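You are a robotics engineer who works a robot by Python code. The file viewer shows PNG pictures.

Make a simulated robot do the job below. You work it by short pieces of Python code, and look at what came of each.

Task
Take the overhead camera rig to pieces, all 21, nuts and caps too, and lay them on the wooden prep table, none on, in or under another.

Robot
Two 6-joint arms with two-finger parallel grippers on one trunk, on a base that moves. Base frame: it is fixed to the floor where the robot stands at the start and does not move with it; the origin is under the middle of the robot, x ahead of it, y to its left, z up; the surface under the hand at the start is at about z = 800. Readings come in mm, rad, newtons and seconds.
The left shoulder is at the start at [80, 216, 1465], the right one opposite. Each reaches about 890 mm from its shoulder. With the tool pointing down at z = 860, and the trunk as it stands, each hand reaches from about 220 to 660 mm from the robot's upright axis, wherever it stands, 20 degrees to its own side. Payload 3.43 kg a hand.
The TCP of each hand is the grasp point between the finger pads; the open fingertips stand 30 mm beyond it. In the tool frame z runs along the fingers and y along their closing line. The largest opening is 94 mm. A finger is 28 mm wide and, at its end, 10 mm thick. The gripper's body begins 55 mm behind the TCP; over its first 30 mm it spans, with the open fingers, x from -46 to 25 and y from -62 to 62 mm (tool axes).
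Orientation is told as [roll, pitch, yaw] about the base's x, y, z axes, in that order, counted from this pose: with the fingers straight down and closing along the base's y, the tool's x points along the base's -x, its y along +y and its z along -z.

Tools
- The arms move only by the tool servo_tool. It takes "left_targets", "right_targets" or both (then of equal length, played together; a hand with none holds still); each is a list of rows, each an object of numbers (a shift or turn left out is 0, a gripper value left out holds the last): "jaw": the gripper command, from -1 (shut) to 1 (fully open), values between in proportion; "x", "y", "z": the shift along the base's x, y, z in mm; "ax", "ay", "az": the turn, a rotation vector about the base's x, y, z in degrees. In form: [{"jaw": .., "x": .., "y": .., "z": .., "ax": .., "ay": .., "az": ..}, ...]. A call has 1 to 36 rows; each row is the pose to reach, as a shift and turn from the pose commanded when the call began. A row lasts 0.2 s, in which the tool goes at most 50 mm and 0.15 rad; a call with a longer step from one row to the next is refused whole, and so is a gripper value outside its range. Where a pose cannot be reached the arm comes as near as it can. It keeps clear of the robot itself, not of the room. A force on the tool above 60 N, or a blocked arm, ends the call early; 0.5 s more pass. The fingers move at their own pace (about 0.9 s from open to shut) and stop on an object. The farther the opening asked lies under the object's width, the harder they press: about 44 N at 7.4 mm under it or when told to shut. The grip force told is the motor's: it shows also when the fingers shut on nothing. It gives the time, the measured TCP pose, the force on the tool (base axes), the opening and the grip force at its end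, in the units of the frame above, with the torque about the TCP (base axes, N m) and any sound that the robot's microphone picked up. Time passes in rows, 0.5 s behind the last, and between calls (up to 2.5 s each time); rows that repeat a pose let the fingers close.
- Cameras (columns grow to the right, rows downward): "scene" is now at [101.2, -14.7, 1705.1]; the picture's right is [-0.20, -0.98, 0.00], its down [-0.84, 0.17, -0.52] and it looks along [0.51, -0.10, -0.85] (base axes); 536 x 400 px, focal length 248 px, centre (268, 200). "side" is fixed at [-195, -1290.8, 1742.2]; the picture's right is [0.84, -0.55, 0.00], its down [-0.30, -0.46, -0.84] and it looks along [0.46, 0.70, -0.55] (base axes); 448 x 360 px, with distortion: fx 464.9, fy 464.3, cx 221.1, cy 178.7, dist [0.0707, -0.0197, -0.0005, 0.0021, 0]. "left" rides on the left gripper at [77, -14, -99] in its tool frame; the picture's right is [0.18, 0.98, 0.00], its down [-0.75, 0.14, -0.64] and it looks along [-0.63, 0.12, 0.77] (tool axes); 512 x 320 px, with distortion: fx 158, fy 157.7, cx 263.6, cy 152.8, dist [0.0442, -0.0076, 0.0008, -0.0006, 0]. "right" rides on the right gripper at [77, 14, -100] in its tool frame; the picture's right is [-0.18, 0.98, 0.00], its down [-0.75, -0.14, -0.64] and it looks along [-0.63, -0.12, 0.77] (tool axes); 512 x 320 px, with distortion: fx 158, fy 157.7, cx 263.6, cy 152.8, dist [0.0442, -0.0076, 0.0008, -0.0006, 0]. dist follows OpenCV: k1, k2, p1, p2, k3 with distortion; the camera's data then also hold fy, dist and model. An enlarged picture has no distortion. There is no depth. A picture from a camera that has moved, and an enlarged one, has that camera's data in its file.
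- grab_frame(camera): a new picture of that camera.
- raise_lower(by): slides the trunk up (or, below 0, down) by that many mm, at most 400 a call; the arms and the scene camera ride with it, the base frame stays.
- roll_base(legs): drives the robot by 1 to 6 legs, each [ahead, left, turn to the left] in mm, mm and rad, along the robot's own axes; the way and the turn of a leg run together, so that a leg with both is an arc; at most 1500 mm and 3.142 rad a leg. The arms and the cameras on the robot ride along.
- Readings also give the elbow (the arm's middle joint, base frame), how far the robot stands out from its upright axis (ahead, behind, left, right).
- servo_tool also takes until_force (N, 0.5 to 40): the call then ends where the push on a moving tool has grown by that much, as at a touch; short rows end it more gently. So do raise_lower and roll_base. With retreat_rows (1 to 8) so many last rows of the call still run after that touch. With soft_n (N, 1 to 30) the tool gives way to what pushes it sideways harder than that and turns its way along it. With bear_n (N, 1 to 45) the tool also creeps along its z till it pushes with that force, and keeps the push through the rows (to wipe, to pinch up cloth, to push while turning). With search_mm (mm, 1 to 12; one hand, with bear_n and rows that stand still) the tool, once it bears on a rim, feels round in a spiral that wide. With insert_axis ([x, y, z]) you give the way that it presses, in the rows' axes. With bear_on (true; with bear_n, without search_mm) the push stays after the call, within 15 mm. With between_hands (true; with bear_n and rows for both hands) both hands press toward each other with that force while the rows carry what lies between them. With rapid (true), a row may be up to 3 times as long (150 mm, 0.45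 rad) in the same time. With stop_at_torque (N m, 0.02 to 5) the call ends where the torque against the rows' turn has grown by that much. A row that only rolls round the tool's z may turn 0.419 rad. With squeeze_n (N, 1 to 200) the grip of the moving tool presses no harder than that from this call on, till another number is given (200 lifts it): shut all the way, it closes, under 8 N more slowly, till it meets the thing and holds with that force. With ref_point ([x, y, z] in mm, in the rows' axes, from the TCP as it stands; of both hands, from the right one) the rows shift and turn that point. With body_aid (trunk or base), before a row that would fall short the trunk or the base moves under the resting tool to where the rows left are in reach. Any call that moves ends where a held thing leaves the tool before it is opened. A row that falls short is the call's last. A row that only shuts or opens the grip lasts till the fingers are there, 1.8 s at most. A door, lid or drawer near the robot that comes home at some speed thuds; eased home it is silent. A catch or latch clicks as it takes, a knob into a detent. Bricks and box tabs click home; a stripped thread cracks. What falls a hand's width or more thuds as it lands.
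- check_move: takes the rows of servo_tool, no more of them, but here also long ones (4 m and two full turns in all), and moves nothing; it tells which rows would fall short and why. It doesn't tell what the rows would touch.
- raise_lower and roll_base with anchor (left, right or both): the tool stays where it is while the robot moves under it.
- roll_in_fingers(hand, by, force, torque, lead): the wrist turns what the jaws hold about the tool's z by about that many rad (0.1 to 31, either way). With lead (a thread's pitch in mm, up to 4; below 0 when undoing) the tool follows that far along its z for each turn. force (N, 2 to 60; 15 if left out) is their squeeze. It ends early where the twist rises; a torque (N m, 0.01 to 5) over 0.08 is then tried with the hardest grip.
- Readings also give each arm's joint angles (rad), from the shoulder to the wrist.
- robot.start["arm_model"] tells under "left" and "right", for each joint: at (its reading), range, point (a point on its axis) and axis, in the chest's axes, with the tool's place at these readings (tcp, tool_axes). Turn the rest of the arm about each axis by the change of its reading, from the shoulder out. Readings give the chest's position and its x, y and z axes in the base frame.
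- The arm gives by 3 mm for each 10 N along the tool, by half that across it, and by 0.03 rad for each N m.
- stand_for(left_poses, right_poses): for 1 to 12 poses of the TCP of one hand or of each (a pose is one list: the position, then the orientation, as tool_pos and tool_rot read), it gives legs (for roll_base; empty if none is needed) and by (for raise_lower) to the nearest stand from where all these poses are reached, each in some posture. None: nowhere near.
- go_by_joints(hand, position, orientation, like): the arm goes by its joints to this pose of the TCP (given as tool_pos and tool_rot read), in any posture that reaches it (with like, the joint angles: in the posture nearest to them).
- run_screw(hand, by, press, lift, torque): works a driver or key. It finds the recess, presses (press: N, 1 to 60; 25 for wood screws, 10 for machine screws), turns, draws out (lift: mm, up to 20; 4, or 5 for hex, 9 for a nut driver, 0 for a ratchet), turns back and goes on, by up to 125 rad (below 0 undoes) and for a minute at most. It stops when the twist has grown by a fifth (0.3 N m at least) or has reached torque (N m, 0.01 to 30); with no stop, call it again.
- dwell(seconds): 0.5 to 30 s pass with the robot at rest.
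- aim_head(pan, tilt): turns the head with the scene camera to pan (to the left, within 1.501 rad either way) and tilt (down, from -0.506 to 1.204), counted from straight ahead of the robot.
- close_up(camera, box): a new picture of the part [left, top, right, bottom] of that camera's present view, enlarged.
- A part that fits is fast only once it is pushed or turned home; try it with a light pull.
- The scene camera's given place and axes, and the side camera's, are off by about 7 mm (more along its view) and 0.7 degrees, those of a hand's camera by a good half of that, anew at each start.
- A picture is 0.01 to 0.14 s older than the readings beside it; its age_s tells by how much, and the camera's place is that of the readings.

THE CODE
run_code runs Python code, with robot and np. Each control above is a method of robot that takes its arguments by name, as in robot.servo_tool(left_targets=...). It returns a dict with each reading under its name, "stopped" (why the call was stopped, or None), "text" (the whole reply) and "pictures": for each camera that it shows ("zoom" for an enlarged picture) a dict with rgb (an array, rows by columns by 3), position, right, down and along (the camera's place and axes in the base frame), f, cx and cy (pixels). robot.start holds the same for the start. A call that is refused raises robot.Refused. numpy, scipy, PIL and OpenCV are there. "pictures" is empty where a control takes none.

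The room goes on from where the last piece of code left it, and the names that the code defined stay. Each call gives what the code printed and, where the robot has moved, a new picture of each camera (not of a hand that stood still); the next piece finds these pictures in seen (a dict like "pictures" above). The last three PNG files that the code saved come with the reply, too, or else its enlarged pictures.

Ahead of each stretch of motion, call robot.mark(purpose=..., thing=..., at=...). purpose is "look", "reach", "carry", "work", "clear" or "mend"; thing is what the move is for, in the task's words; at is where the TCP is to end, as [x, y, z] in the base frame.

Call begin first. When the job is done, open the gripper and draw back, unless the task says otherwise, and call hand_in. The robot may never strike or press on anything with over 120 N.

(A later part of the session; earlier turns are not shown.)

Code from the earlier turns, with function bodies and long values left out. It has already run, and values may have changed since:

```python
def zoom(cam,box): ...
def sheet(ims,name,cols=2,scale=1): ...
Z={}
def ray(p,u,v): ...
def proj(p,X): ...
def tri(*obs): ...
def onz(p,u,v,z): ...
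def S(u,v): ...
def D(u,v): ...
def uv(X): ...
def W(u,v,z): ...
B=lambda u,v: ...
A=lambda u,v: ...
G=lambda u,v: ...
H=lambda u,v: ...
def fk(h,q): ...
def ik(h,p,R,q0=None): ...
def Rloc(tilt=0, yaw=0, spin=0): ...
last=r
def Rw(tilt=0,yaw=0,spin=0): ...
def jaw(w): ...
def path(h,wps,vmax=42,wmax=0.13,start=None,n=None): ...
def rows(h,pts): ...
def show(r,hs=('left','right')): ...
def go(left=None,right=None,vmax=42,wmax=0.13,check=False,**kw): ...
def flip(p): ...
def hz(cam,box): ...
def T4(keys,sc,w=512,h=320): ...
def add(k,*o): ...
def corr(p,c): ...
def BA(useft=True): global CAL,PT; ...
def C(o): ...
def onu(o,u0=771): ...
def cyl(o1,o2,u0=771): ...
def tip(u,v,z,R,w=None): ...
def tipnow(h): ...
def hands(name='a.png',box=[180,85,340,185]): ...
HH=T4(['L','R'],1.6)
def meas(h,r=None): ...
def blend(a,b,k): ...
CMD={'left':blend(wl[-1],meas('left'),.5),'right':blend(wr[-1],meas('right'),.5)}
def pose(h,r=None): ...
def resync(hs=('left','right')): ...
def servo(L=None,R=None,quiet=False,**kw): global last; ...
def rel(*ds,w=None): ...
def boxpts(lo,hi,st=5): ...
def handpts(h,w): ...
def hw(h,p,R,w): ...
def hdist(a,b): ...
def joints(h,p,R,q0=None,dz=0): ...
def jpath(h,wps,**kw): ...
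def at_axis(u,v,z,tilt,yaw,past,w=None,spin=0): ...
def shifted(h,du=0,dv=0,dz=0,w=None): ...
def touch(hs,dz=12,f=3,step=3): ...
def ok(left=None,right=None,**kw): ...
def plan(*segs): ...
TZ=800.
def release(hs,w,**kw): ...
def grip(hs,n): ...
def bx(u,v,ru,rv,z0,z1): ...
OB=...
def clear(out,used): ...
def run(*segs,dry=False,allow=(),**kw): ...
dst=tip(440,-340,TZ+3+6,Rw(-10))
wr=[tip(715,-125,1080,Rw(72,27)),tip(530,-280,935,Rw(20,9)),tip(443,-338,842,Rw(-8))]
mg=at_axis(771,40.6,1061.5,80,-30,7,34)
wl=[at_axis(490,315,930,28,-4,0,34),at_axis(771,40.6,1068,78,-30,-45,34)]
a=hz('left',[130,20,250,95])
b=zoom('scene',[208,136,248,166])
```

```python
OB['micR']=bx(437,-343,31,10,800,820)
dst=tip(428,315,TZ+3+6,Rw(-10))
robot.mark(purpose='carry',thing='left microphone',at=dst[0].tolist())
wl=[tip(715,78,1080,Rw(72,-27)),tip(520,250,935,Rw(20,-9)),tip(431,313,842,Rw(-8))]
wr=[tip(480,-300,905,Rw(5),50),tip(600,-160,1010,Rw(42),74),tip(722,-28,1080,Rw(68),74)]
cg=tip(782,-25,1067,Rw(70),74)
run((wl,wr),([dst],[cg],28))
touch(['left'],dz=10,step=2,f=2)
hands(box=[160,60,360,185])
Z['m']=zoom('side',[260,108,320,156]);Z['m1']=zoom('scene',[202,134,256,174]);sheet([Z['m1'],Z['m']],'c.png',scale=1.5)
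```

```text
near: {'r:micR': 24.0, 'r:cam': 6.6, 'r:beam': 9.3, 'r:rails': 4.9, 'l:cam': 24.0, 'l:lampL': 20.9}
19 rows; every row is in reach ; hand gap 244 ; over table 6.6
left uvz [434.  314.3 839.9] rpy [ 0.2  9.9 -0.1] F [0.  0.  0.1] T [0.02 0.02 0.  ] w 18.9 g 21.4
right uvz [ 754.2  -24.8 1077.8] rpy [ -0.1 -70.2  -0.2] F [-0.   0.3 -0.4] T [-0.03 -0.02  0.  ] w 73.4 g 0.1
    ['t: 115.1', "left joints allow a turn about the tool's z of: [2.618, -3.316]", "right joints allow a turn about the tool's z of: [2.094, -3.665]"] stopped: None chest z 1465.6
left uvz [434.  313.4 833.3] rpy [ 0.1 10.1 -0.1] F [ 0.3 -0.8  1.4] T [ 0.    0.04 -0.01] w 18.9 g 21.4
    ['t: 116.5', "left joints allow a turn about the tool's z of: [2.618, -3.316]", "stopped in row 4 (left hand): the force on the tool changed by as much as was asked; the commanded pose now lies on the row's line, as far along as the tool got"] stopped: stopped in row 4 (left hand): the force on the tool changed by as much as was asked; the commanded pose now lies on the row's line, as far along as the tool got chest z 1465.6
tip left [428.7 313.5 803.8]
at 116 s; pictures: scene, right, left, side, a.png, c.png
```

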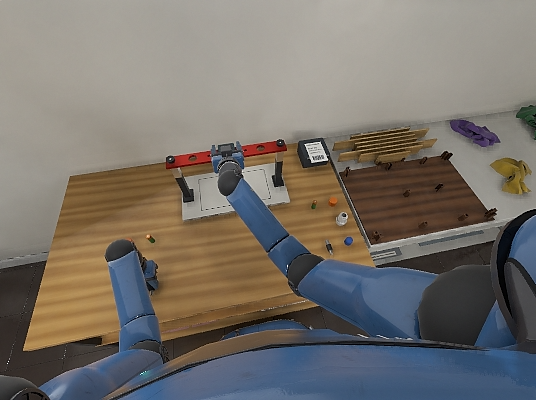

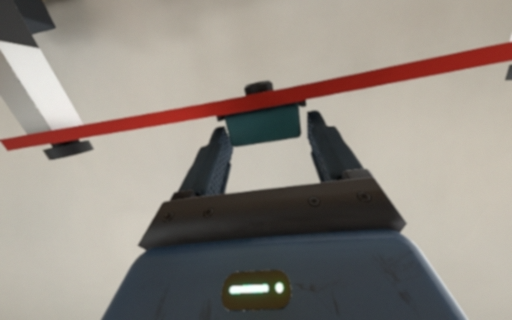

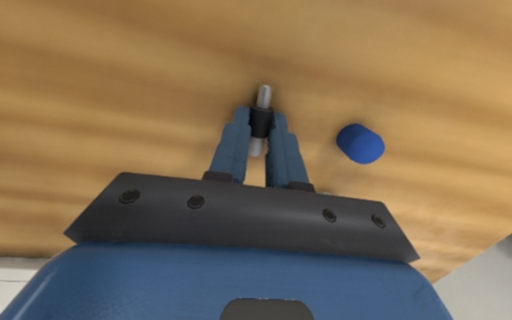

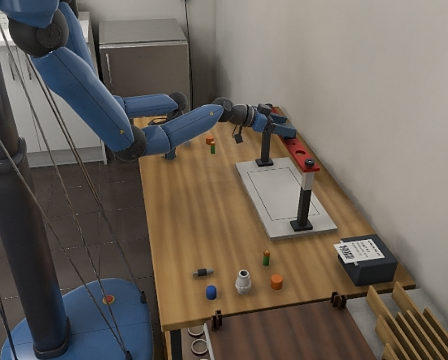

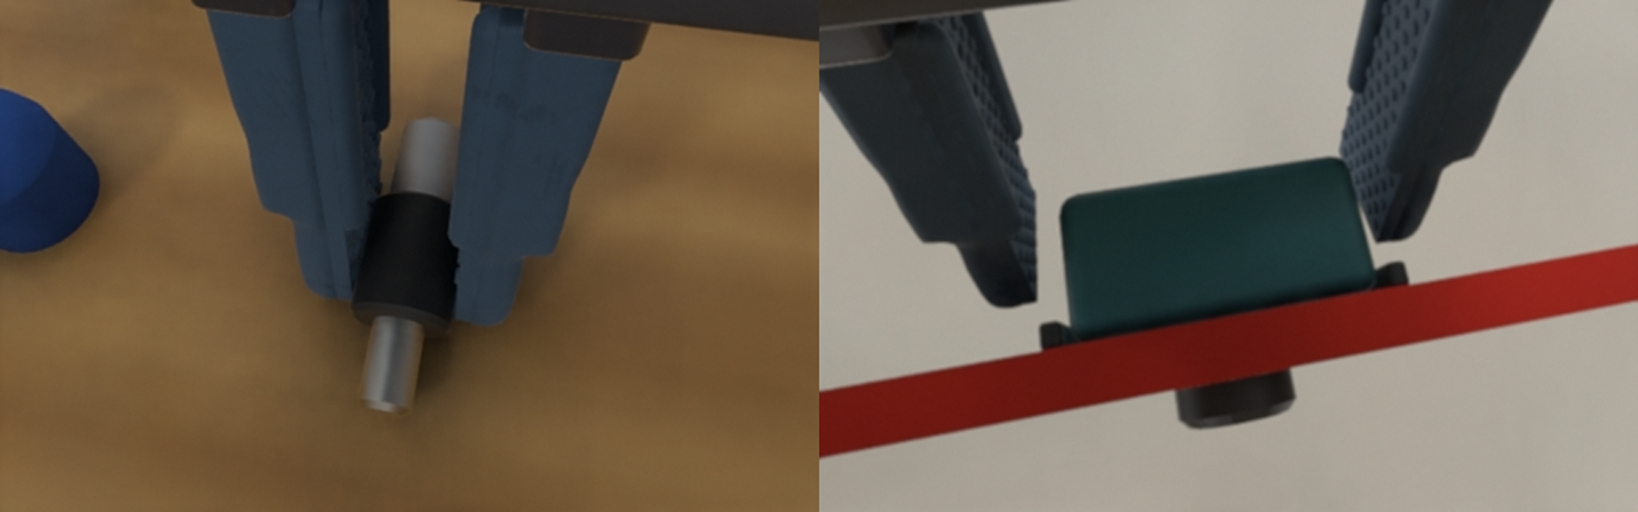

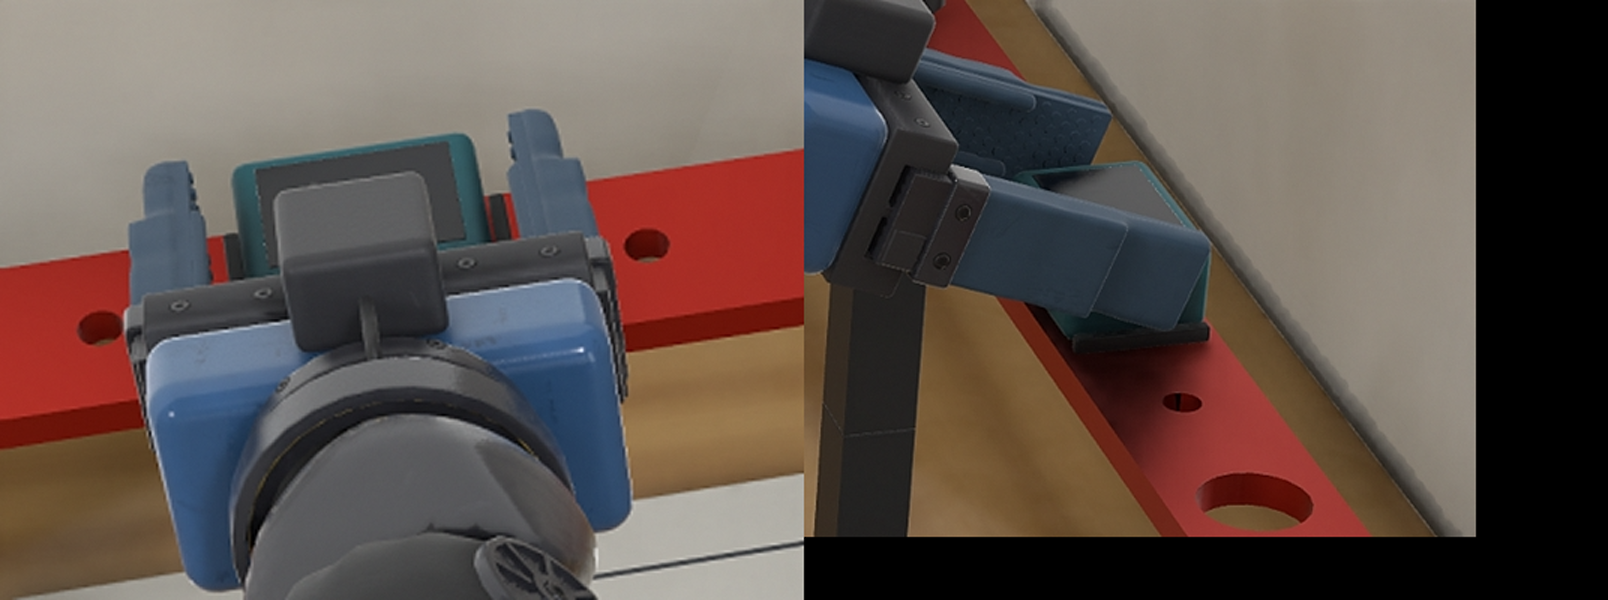

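```python
robot.mark(purpose='work',thing='camera',at=(CMD['right'][0]+[0,0,30]).tolist())
servo([{'jaw':jaw(27)}],[{'jaw':-1}],squeeze_n=25)
assert 53<last['right_gripper_width']<62
up=rel(*[(0,0,z) for z in (5,10,15,20,25,30)])
servo(up,up,until_force=14)
hands(box=[160,60,360,185])
Z['m']=zoom('side',[260,104,320,152]);Z['m1']=zoom('scene',[202,130,256,170]);sheet([Z['m1'],Z['m']],'c.png',scale=1.5)
```

```text
left uvz [434.1 313.5 832.9] rpy [ 0.1 10.1 -0.1] F [-0.5 -0.7 -1.1] T [ 0.02 -0.02  0.02] w 26.8 g 0.0
right uvz [ 754.5  -24.6 1077.9] rpy [ -0.1 -70.2  -0.1] F [ 0.1 -0.7  0.9] T [ 0.02 -0.02  0.  ] w 61.4 g 21.9
    ['t: 117.8', "left joints allow a turn about the tool's z of: [2.618, -3.316]", "right joints allow a turn about the tool's z of: [2.094, -3.665]"] stopped: None chest z 1465.6
left uvz [433.7 315.  863.5] rpy [ 0.1 10.  -0.1] F [0.2 0.2 0.2] T [ 0.01 -0.02  0.  ] w 26.8 g 0.0
right uvz [ 753.9  -24.6 1108.5] rpy [ -0.3 -70.   -0.1] F [-0.6 -0.3 -1.2] T [-0.04  0.05 -0.01] w 61.3 g 21.7
    ['t: 119.4', "left joints allow a turn about the tool's z of: [2.618, -3.316]", "right joints allow a turn about the tool's z of: [2.269, -3.665]"] stopped: None chest z 1465.6
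at 119 s; pictures: scene, right, left, side, a.png, c.png
```

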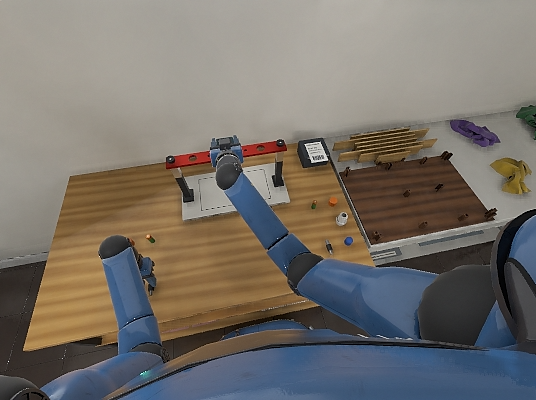

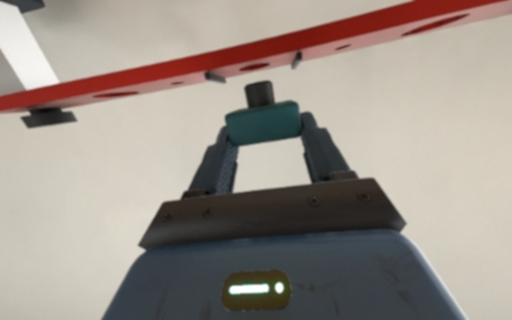

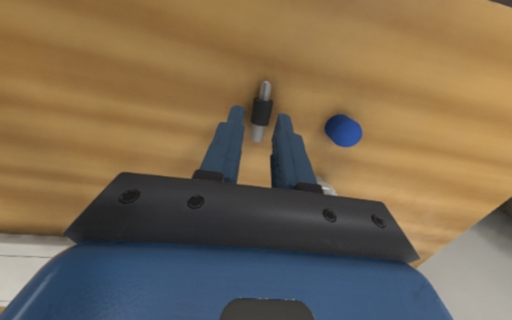

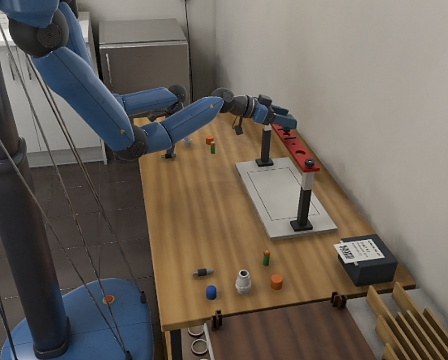

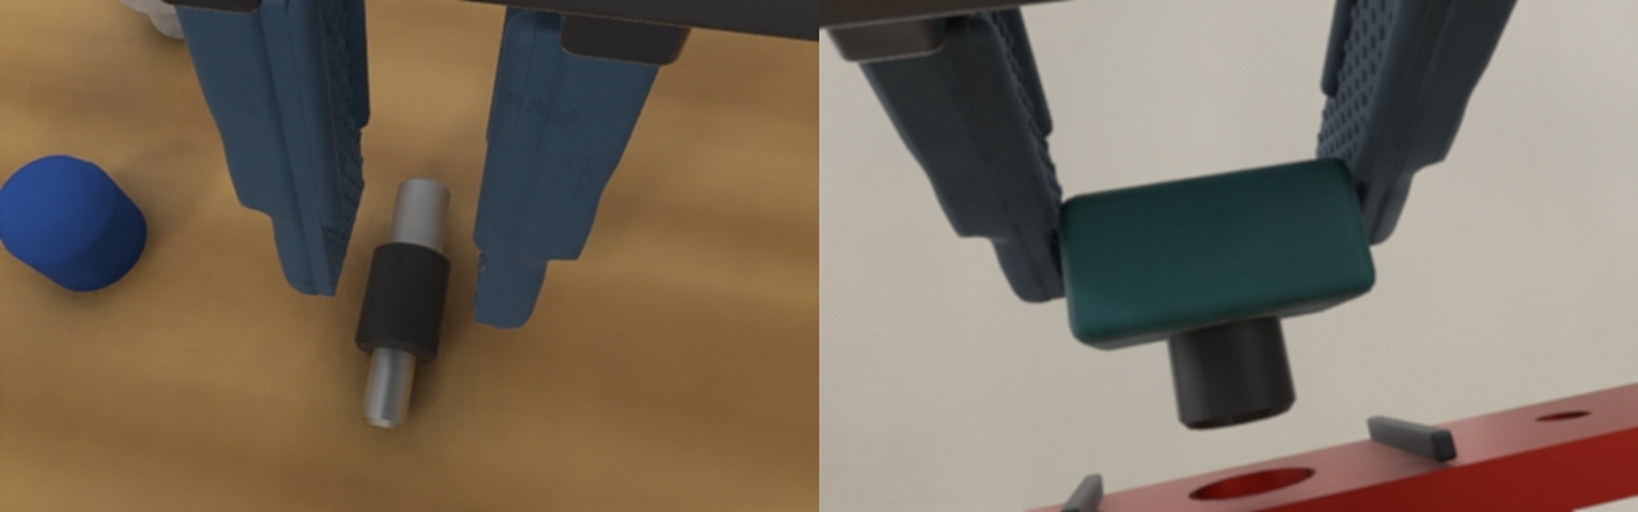

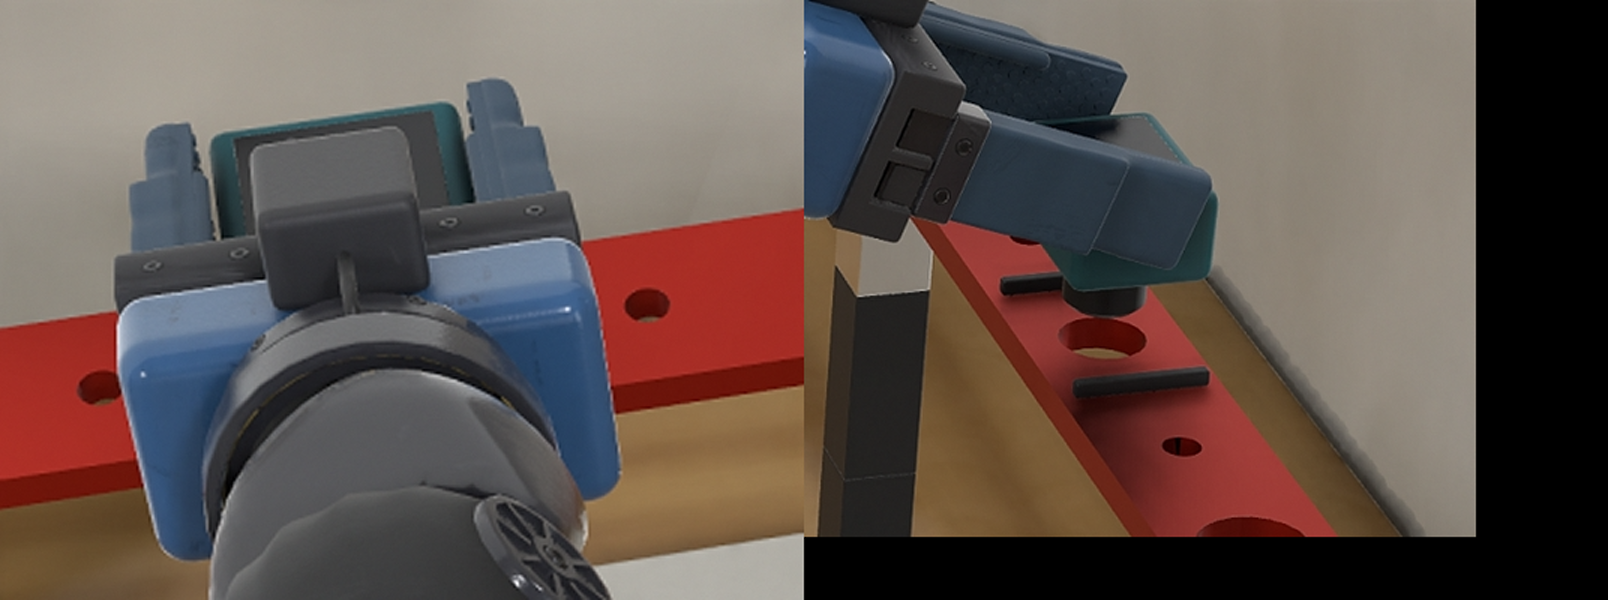

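```python
OB['micL']=bx(425,313,31,10,800,820);OB.pop('cam')
dst=tip(440,-15,TZ+10+6,Rw(-20))
robot.mark(purpose='carry',thing='camera',at=dst[0].tolist())
wr=[tip(715,-25,1092,Rw(64)),tip(530,-20,940,Rw(12)),tip(443,-15,850,Rw(-18))]
wl=[tip(465,298,880,Rw(-2),36),tip(650,212,1040,Rw(16),42),tip(765,170,1082,Rw(1),42)]
ng=tip(771,169.5,1048,Rw(0),42)
run((wl,wr),([ng],[dst],22))
touch(['right'],dz=12,step=2.5,f=2.5)
hands(box=[160,60,360,185])
```

```text
near: {'l:micL': 20.9, 'l:nutL': 6.9, 'l:beam': 3.5, 'l:postL': 16.6}
17 rows; every row is in reach ; hand gap 126 ; over table 11.2
left uvz [ 770.   170.1 1079.1] rpy [-0.1 -0.2 -0.1] F [ 0.3 -0.2 -0.3] T [-0.01 -0.    0.03] w 41.5 g 0.0
right uvz [451.3 -15.2 845.2] rpy [-0.1 19.8  0.1] F [ 0.1 -0.3 -1.6] T [ 0.03 -0.01  0.  ] w 61.3 g 22.2
    ['t: 123.3', "left joints allow a turn about the tool's z of: [2.967, -2.967]", "right joints allow a turn about the tool's z of: [2.443, -3.491]"] stopped: None chest z 1465.6
right uvz [450.2 -15.7 840.2] rpy [-0.2 19.9  0.1] F [ 0.2  0.1 -0.4] T [ 0.01 -0.02 -0.01] w 61.3 g 22.2
    ['t: 124.5', "right joints allow a turn about the tool's z of: [2.443, -3.491]", "stopped in row 3 (right hand): the force on the tool changed by as much as was asked; the commanded pose now lies on the row's line, as far along as the tool got"] stopped: stopped in row 3 (right hand): the force on the tool changed by as much as was asked; the commanded pose now lies on the row's line, as far along as the tool got chest z 1463.5
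tip right [440.  -15.8 812. ]
at 125 s; pictures: scene, right, left, side, a.png
```

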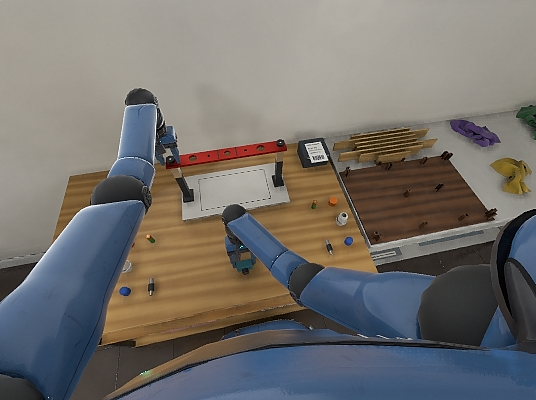

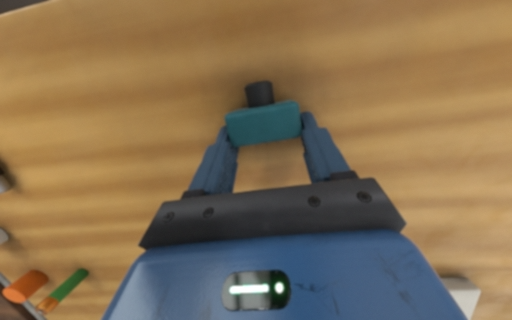

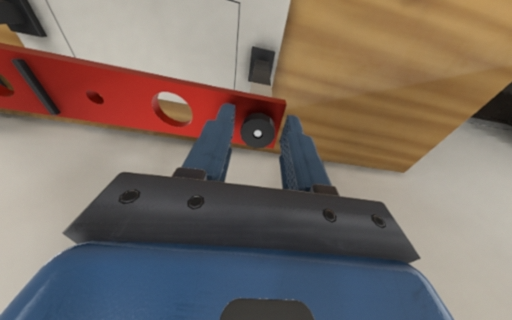

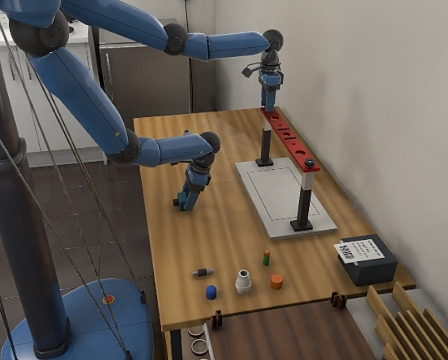

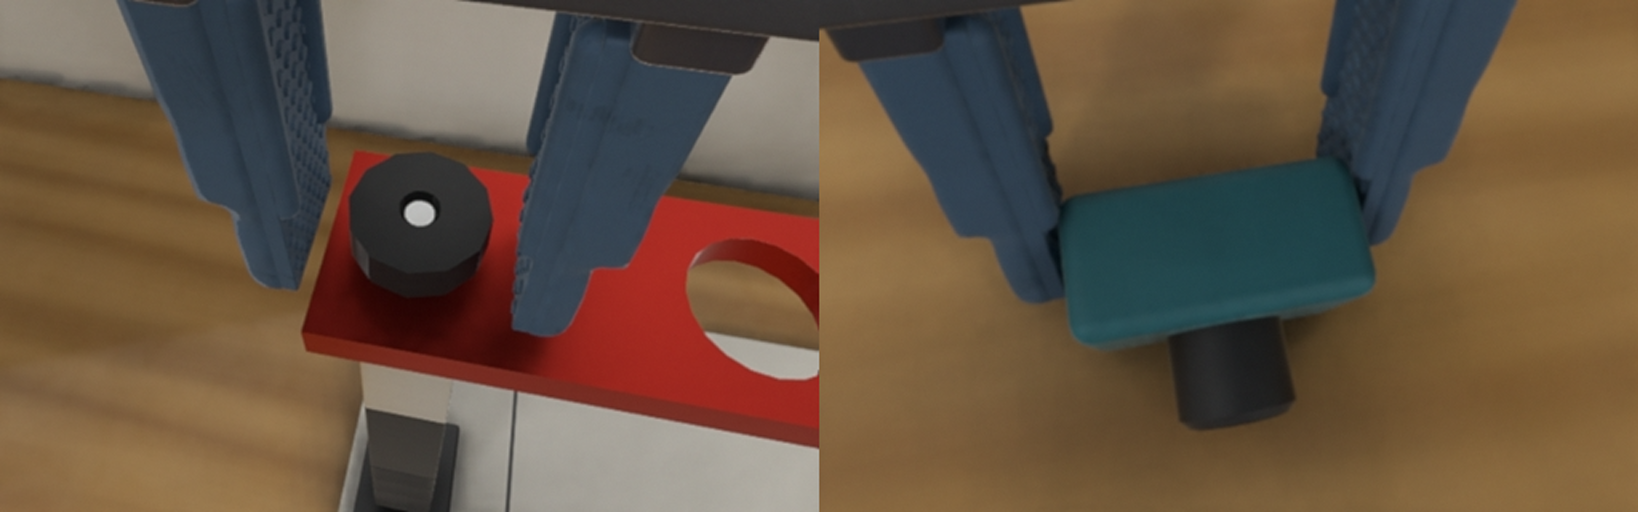

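```python
Z['n0']=hz('left',[226,111,290,151])
c0=uv(onz(*C(HH(420,208)),1059));print('nutL',c0,tipnow('left'))
robot.mark(purpose='clear',thing='camera',at=(CMD['right'][0]+[0,0,50]).tolist())
release(['right'],74)
OB['camT']=bx(431,-15,14,31,800,844)
ngR=tip(770.7,-218.4,1048,Rw(0,0,-165),42)
robot.mark(purpose='reach',thing='nuts',at=ngR[0].tolist())
wr=[tip(448,-16,858,Rw(-17),74),tip(650,-150,1035,Rw(15,0,-80),42),tip(765,-216,1082,Rw(1,0,-140),42),ngR]
wl=[tip(771,169.3,1048,Rw(0,0,-165),42)]
o=run((None,wr[:1],25),(wl,wr[1:]),dry=True)
for p,R,w in o['right']: print(uv(p+30*R[:,2]))
sheet([Z['n0']],'a.png',cols=1,scale=2)
```

```text
nutL [ 773.9  171.9 1059. ] [ 770.7  169.7 1048.3]
near: {'r:camT': 5.1, 'r:beam': 3.5, 'r:nutR': 3.1, 'r:postR': 15.3, 'l:postL': 14.6, 'l:beam': 3.5, 'l:nutL': 1.1}
28 rows; every row is in reach ; hand gap 157 ; over table 20.8
[442.4 -15.9 825.4]
[446.3 -16.  847.9]
[448. -16. 858.]
[457.8 -22.4 868.2]
[474.3 -33.4 885.3]
[491.1 -44.5 902.4]
[508.1 -55.9 919.4]
[525.2 -67.4 936.2]
[542.3 -79.  952.5]
[559.5 -90.6 968.2]
[ 576.6 -102.2  983.2]
[ 593.6 -113.6  997.1]
[ 610.4 -124.7 1010. ]
[ 627.1 -135.5 1021.4]
[ 643.5 -146.  1031.5]
[ 660.1 -156.2 1040.2]
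[ 677.6 -166.9 1048.5]
[ 695.1 -177.4 1056.2]
[ 711.7 -187.1 1063.2]
[ 727.  -195.9 1069.3]
[ 740.6 -203.4 1074.4]
[ 752.  -209.5 1078.4]
[ 760.4 -213.8 1081.1]
[ 765.1 -216.  1082. ]
[ 767.5 -217.  1077.9]
[ 769.5 -217.8 1067.8]
[ 770.6 -218.3 1054.4]
[ 770.7 -218.4 1048. ]
at 125 s; pictures: scene, right, side, a.png
```

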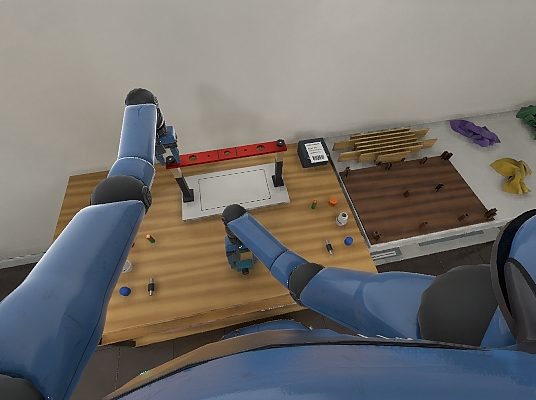

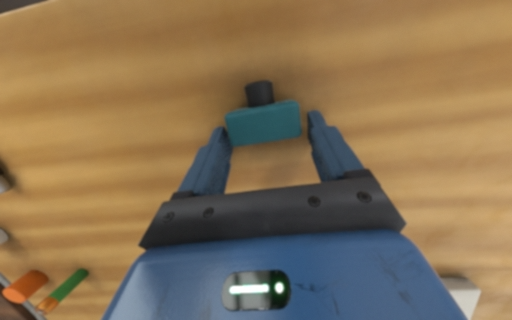

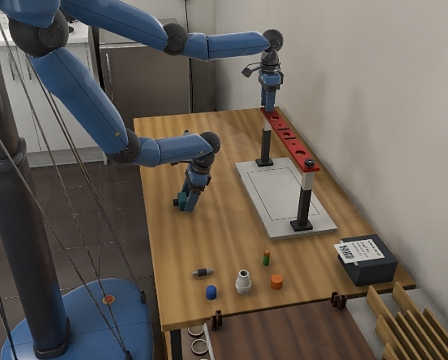

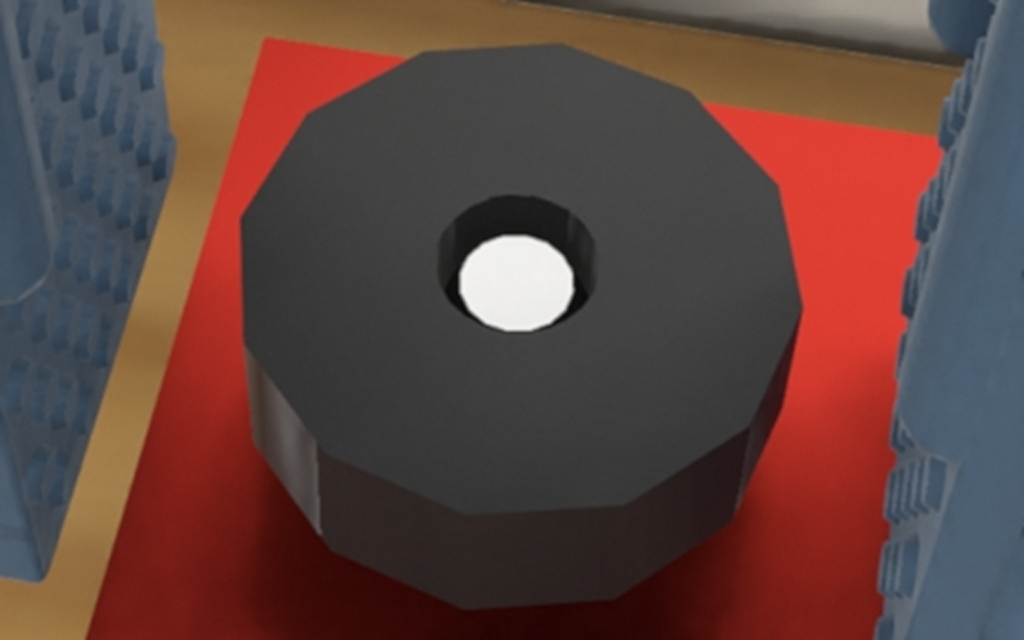

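```python
ngR=tip(770.7,-218.4,1048,Rw(0,0,-165),46)
wr=[tip(448,-16,858,Rw(-17),74),tip(650,-150,1035,Rw(15,0,-85),46),tip(766,-216.5,1082,Rw(1,0,-143),46),ngR]
wl=[tip(771.3,169.7,1048,Rw(0,0,-165),46)]
m0=meas('left')
run((None,wr[:1],25),(wl,wr[1:]),allow=('nutL',))
Z['n1']=hz('left',[226,111,290,151]);Z['n2']=hz('right',[234,114,298,154])
Z['n3']=zoom('side',[293,150,329,179]);Z['n3']['cam']='side';Z['n4']=zoom('scene',[222,245,266,278])
sheet([Z['n1'],Z['n2']],'a.png',cols=1,scale=2);sheet([Z['n3'],Z['n4']],'b.png',scale=1.5)
```

```text
near: {'r:camT': 5.1, 'r:beam': 3.5, 'r:nutR': 5.1, 'r:postR': 16.2, 'l:postL': 15.3, 'l:beam': 3.5, 'l:nutL': 3.2}
28 rows; every row is in reach ; hand gap 157 ; over table 20.8
left uvz [ 769.8  170.6 1078.6] rpy [   0.1   -0.3 -165.1] F [ 0.4 -1.   0.3] T [0.02 0.02 0.03] w 45.6 g 0.0
right uvz [ 770.8 -217.1 1078.3] rpy [  -0.1    0.2 -165. ] F [-0.1  0.2 -0.1] T [-0.02 -0.02 -0.03] w 45.5 g 0.2
    ['t: 131.6', "left joints allow a turn about the tool's z of: [0.175, -5.76]", "right joints allow a turn about the tool's z of: [0.0, -5.76]"] stopped: None chest z 1464.6
at 132 s; pictures: scene, right, left, side, a.png, b.png
```

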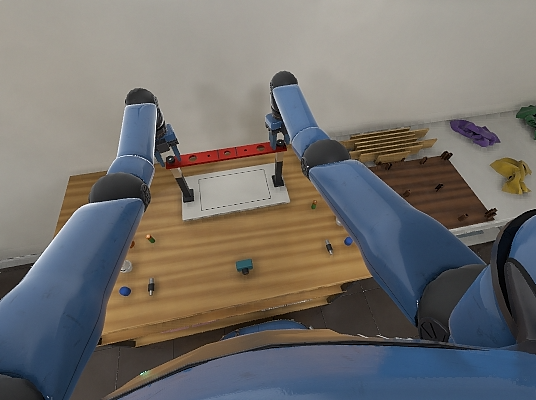

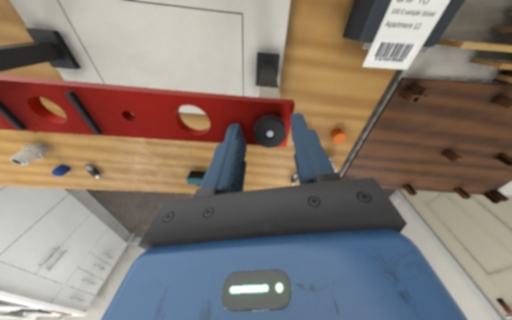

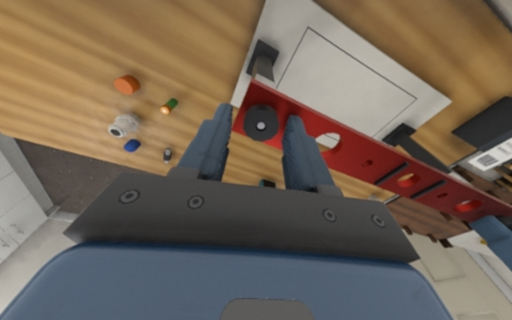

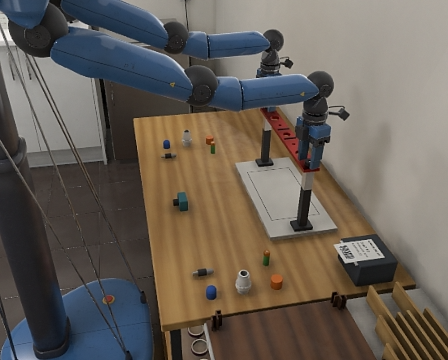

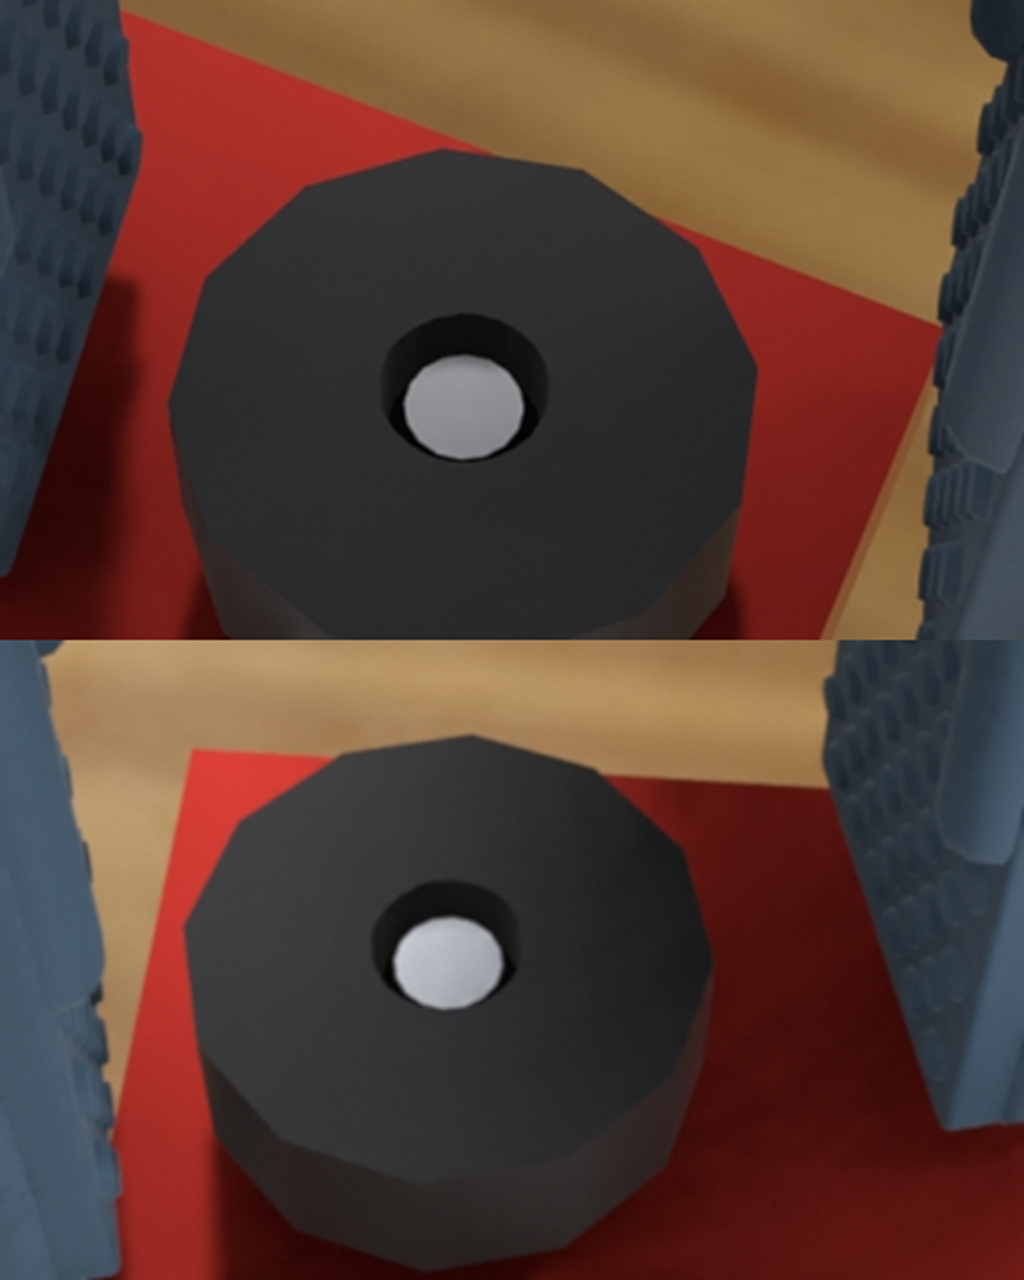

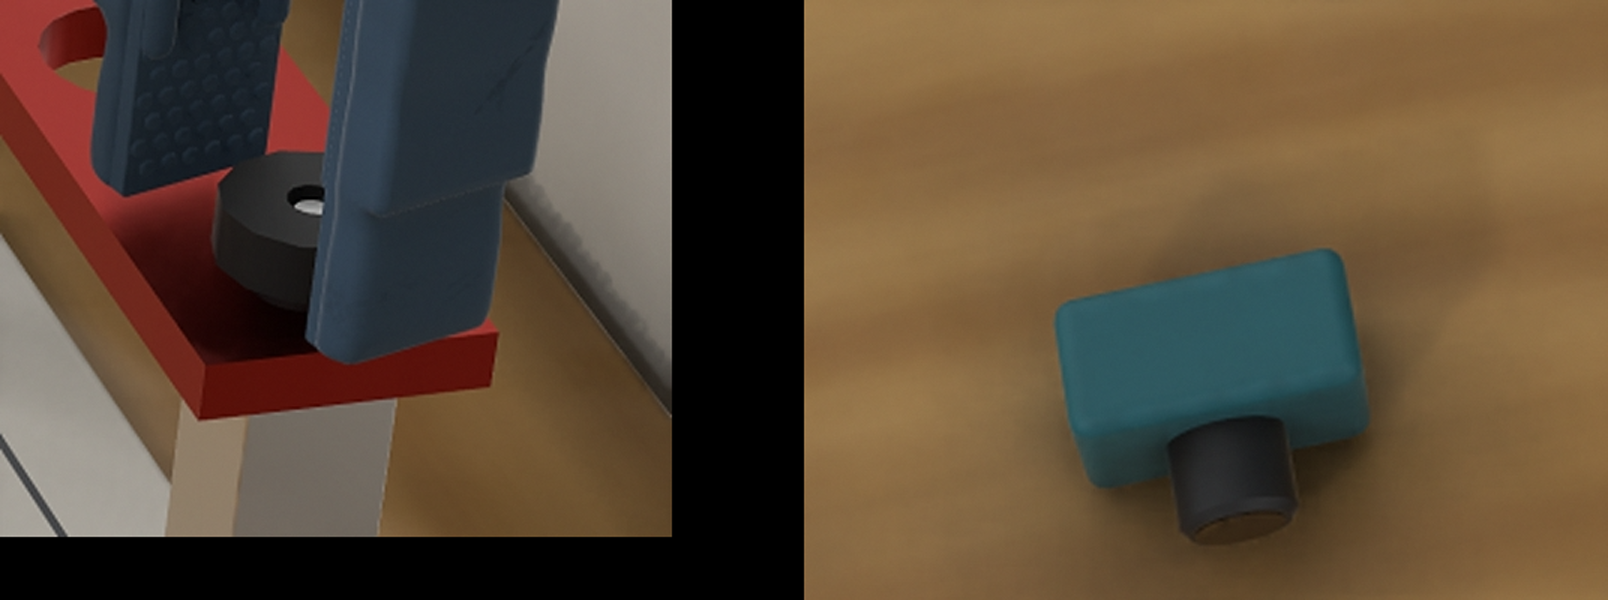

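```python
o0=C((Z['n0'],518/2,258/2));o1=C((Z['n1'],464/2,386/2));o2=C((Z['n2'],447/2,941/2-320))
X,er=tri(o0,o1);print('nutL tri',uv(X),er)
def mt(m): return uv(m[0]+30*m[1][:,2])
print('tips meas',mt(m0),mt(meas('left')),'cmd',tipnow('left'))
for z in (1057,1059,1061): print(z,uv(onz(*o0,z)),uv(onz(*o1,z)),uv(onz(*o2,z)))
print('right meas',mt(meas('right')),'cmd',tipnow('right'), uv(tri(o2,C((Z['n3'],311/1.5,198/1.5)))[0]))
for nm,key,vs,off in [('L0','n0',[(240,218),(802,308),(560,43),(470,516)],0),('L1','n1',[(168,405),(757,370),(443,148),(698,247)],0),('R','n2',[(185,928),(713,963),(471,735),(424,1184)],320)]:
    Q=np.array([uv(onz(*C((Z[key],a/2,b/2-off)),1059)) for a,b in vs]);d=Q[1]-Q[0];print(nm,Q[:2].mean(0),np.linalg.norm(d),np.degrees(np.arctan2(d[1],d[0]))%30)
```

```text
nutL tri [ 774.6  170.2 1059.2] [1.7, 1.7]
tips meas [ 770.1  170.2 1049. ] [ 769.7  170.5 1048.6] cmd [ 770.8  169.9 1048.2]
1057 [ 775.5  172.1 1057. ] [ 773.8  168.  1057. ] [ 775.1 -219.  1057. ]
1059 [ 774.2  171.9 1059. ] [ 774.9  168.5 1059. ] [ 776.4 -218.8 1059. ]
1061 [ 772.8  171.7 1061. ] [ 776.   168.9 1061. ] [ 777.7 -218.6 1061. ]
right meas [ 770.8 -217.  1048.3] cmd [ 770.7 -218.  1048.1] [ 772.6 -217.8 1056.6]
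L0 [ 773.9  171.9 1059. ] 30.000666659259423 29.61803379527089
L1 [ 774.95  168.5  1059.  ] 30.140504308985918 29.626988912880037
R [ 776.7  -218.75 1059.  ] 29.5 0.0
at 132 s; pictures: none, as the robot has not moved
```

```python
print('beam corner now',uv(onz(*C((Z['n3'],205/1.5,365/1.5)),PT['beamFR_top'][2])),uv(PT['beamFR_top']))
robot.mark(purpose='work',thing='nuts',at=(CMD['left'][0]+W(4.4,0,0)).tolist())
servo(rel((4.4,0,0),w=38)+rel((4.4,0,0),w=0),rel((4.4,-1.3,0),w=38)+rel((4.4,-1.3,0),w=0),squeeze_n=30)
def spinrows(deg,dz,n=None):
    n=n or int(np.ceil(abs(deg)/23.6))
    return [dict(az=deg*(i+1)/n,z=dz*(i+1)/n) for i in range(n)]
assert 26<last['left_gripper_width']<31 and 26<last['right_gripper_width']<31
s=[dict(az=a,z=a/360*1.25) for a in (5,12,24,42,65,88,111,134,157,180-0.5)]
servo(s,s,stop_at_torque=0.8)
def nuts(name='a.png'):
    Z['n1']=hz('left',[218,100,298,150]);Z['n2']=hz('right',[226,104,306,154]);sheet([Z['n1'],Z['n2']],name,scale=1.6)
nuts()
```

```text
beam corner now [ 746.5 -238.9 1044.1] [ 746.6 -238.5 1044.1]
left uvz [ 774.   170.6 1078.9] rpy [   0.1   -0.3 -165.1] F [ 0.7 -0.3  1.2] T [-0.04 -0.03  0.03] w 28.3 g 29.1
right uvz [ 776.2 -218.8 1079.1] rpy [  -0.1    0.2 -165. ] F [-0.5  0.4  0.1] T [0.04 0.04 0.01] w 28.2 g 29.3
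    ['t: 133.4', "left joints allow a turn about the tool's z of: [0.175, -5.76]", "right joints allow a turn about the tool's z of: [0.0, -5.76]"] stopped: None chest z 1464.6
left uvz [ 773.8  169.7 1079.8] rpy [ 0.1 -0.3 14.6] F [-0.9  1.3  2.5] T [ 0.    0.11 -0.06] w 28.3 g 30.2
right uvz [ 775.  -218.4 1079.5] rpy [-0.1  0.5 14.5] F [-1.4 -1.2 -0.6] T [-0.09  0.12 -0.05] w 28.2 g 29.1
    ['t: 135.9', "left joints allow a turn about the tool's z of: [3.142, -2.618]", "right joints allow a turn about the tool's z of: [3.142, -2.793]"] stopped: None chest z 1465.3
at 136 s; pictures: scene, right, left, side, a.png
```

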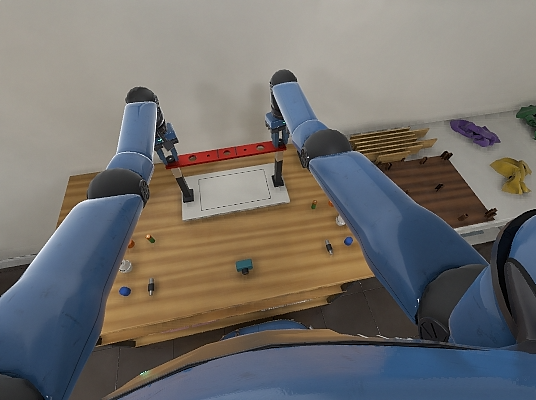

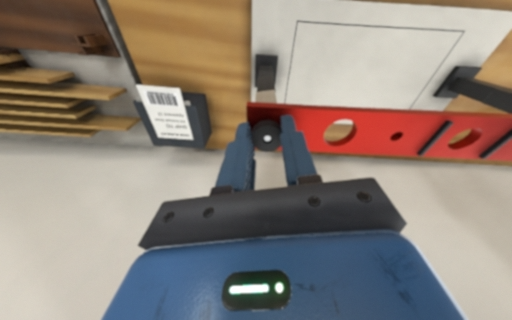

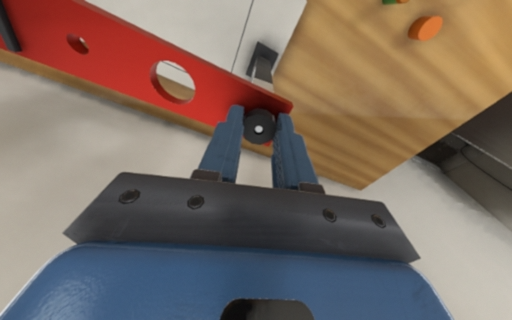

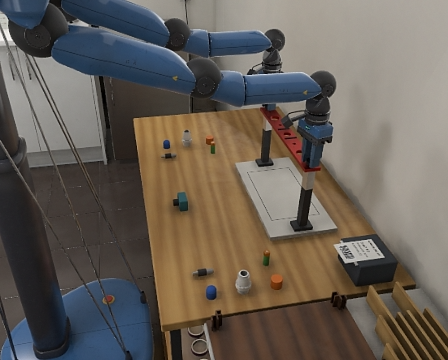

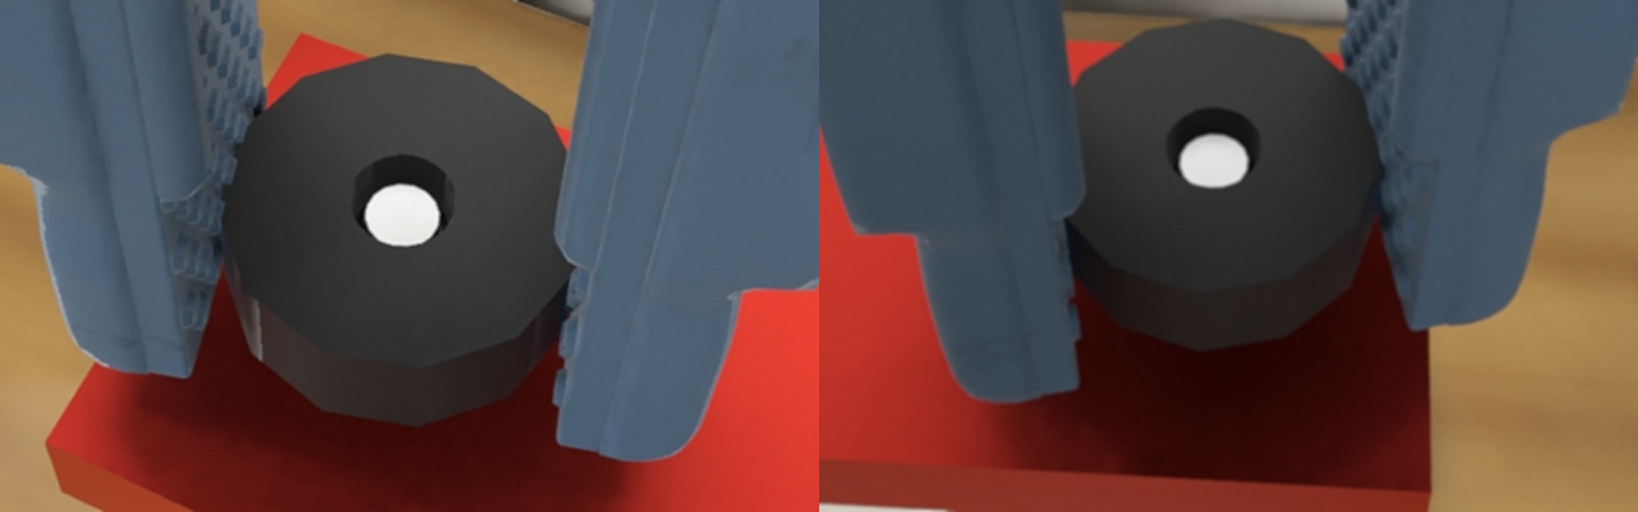

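```python
def depth(oh,os_,z):
    A_=ray(*C(oh));P0=A_[0]+A_[1]*(z-A_[0][2])/A_[1][2];o,d=ray(*C(os_))
    t=((P0-o)[:2]@d[:2])/(d[:2]@d[:2]);return z-(o+d*t)[2],uv(P0)
NN=T4(['n1','n2'],1.6)
print(depth((Z['n0'],259,129),(Z['n0'],258.5,141.2),1059),depth(NN(403,199),NN(402,215),1060),depth(NN(1213,146),NN(1214,161),1060))
s=spinrows(150.5,0.9)
servo(s,s,stop_at_torque=0.8)
Z['n1']=hz('left',[244,116,276,136]);Z['n2']=hz('right',[250,126,282,146]);sheet([Z['n1'],Z['n2']],'a.png',scale=1.6)
```

```text
(np.float64(2.3374882512000568), array([ 774.2,  171.9, 1059. ])) (np.float64(2.458742098888024), array([ 775.5,  170.4, 1060. ])) (np.float64(2.378114400041568), array([ 776.1, -216.4, 1060. ]))
left uvz [ 775.1  171.3 1080.6] rpy [  0.1  -0.3 165.2] F [-0.6  0.1  2. ] T [ 0.01 -0.05  0.01] w 28.3 g 29.7
right uvz [ 774.9 -218.5 1079.9] rpy [  0.1   0.2 165. ] F [ 0.7  0.2 -0.8] T [-0.03  0.02 -0.01] w 28.2 g 29.2
    ['t: 137.9', "left joints allow a turn about the tool's z of: [5.934, 0.0]", "right joints allow a turn about the tool's z of: [5.76, 0.0]"] stopped: None chest z 1465.3
at 138 s; pictures: scene, right, left, side, a.png
```

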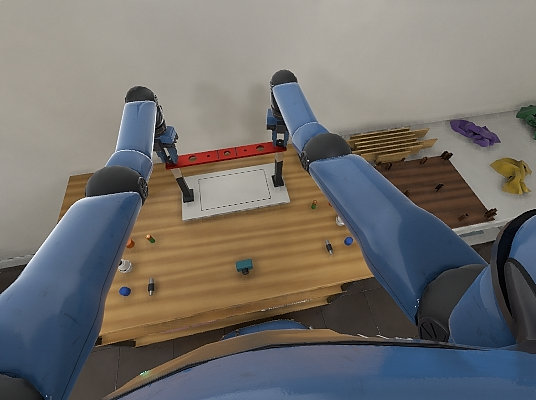

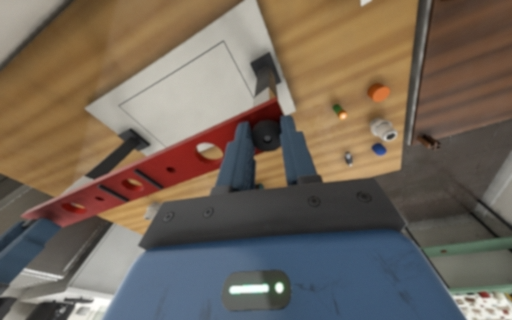

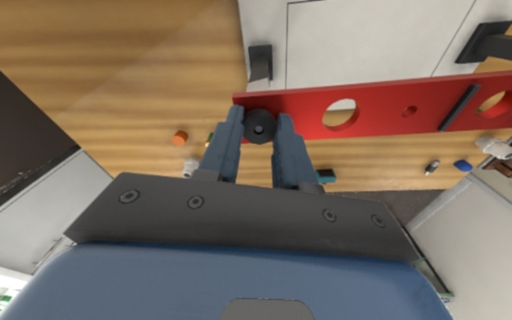

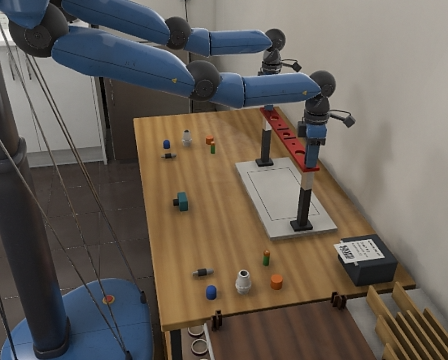

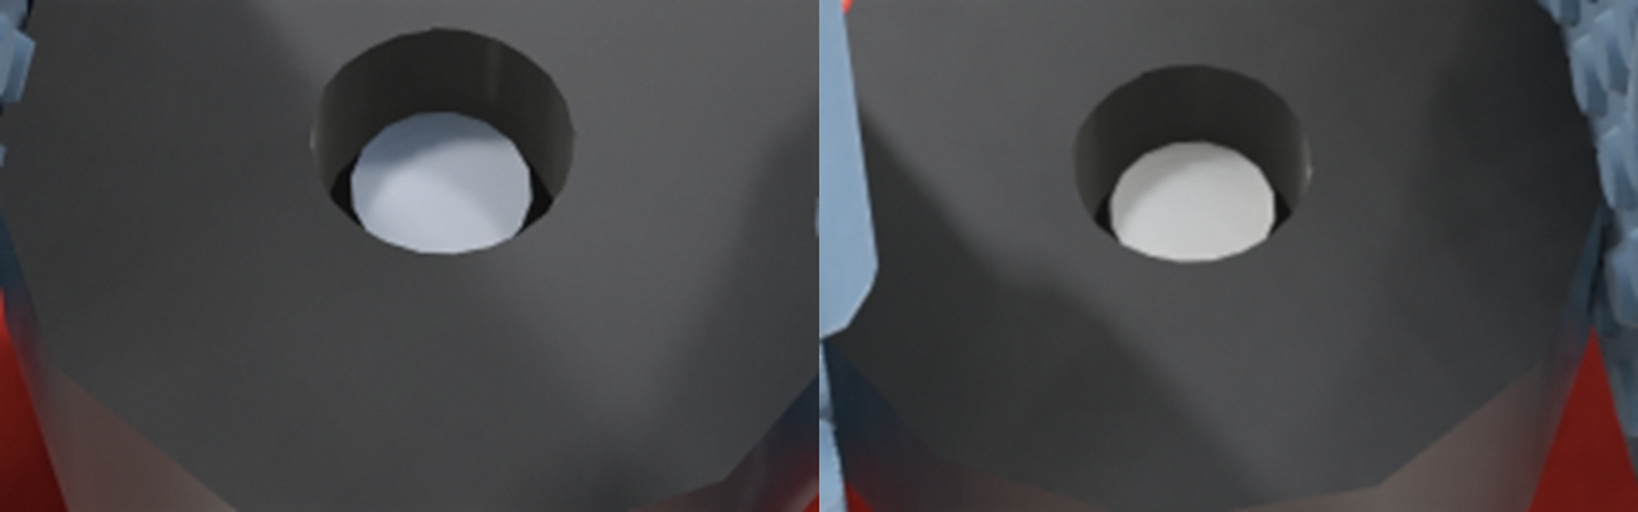

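```python
print(depth(NN(443,141),NN(441,188),1060.5),depth(NN(1192,164),NN(1193,210),1060.5))
def sideshot(name='b.png'):
    Z['n3']=zoom('side',[293,150,329,179]);Z['n3']['cam']='side';Z['n5']=zoom('side',[282,178,330,216]);Z['n5']['cam']='side';Z['n6']=zoom('side',[248,98,288,130]);Z['n6']['cam']='side';Z['n7']=zoom('side',[242,120,290,158])
    sheet([Z['n3'],Z['n6'],Z['n5'],Z['n7']],name,scale=1.5)
sideshot()
```

```text
(np.float64(2.9009567244449954), array([ 772.5,  170.4, 1060.5])) (np.float64(2.925439443118421), array([ 773.5, -218.6, 1060.5]))
at 138 s; pictures: b.png
```

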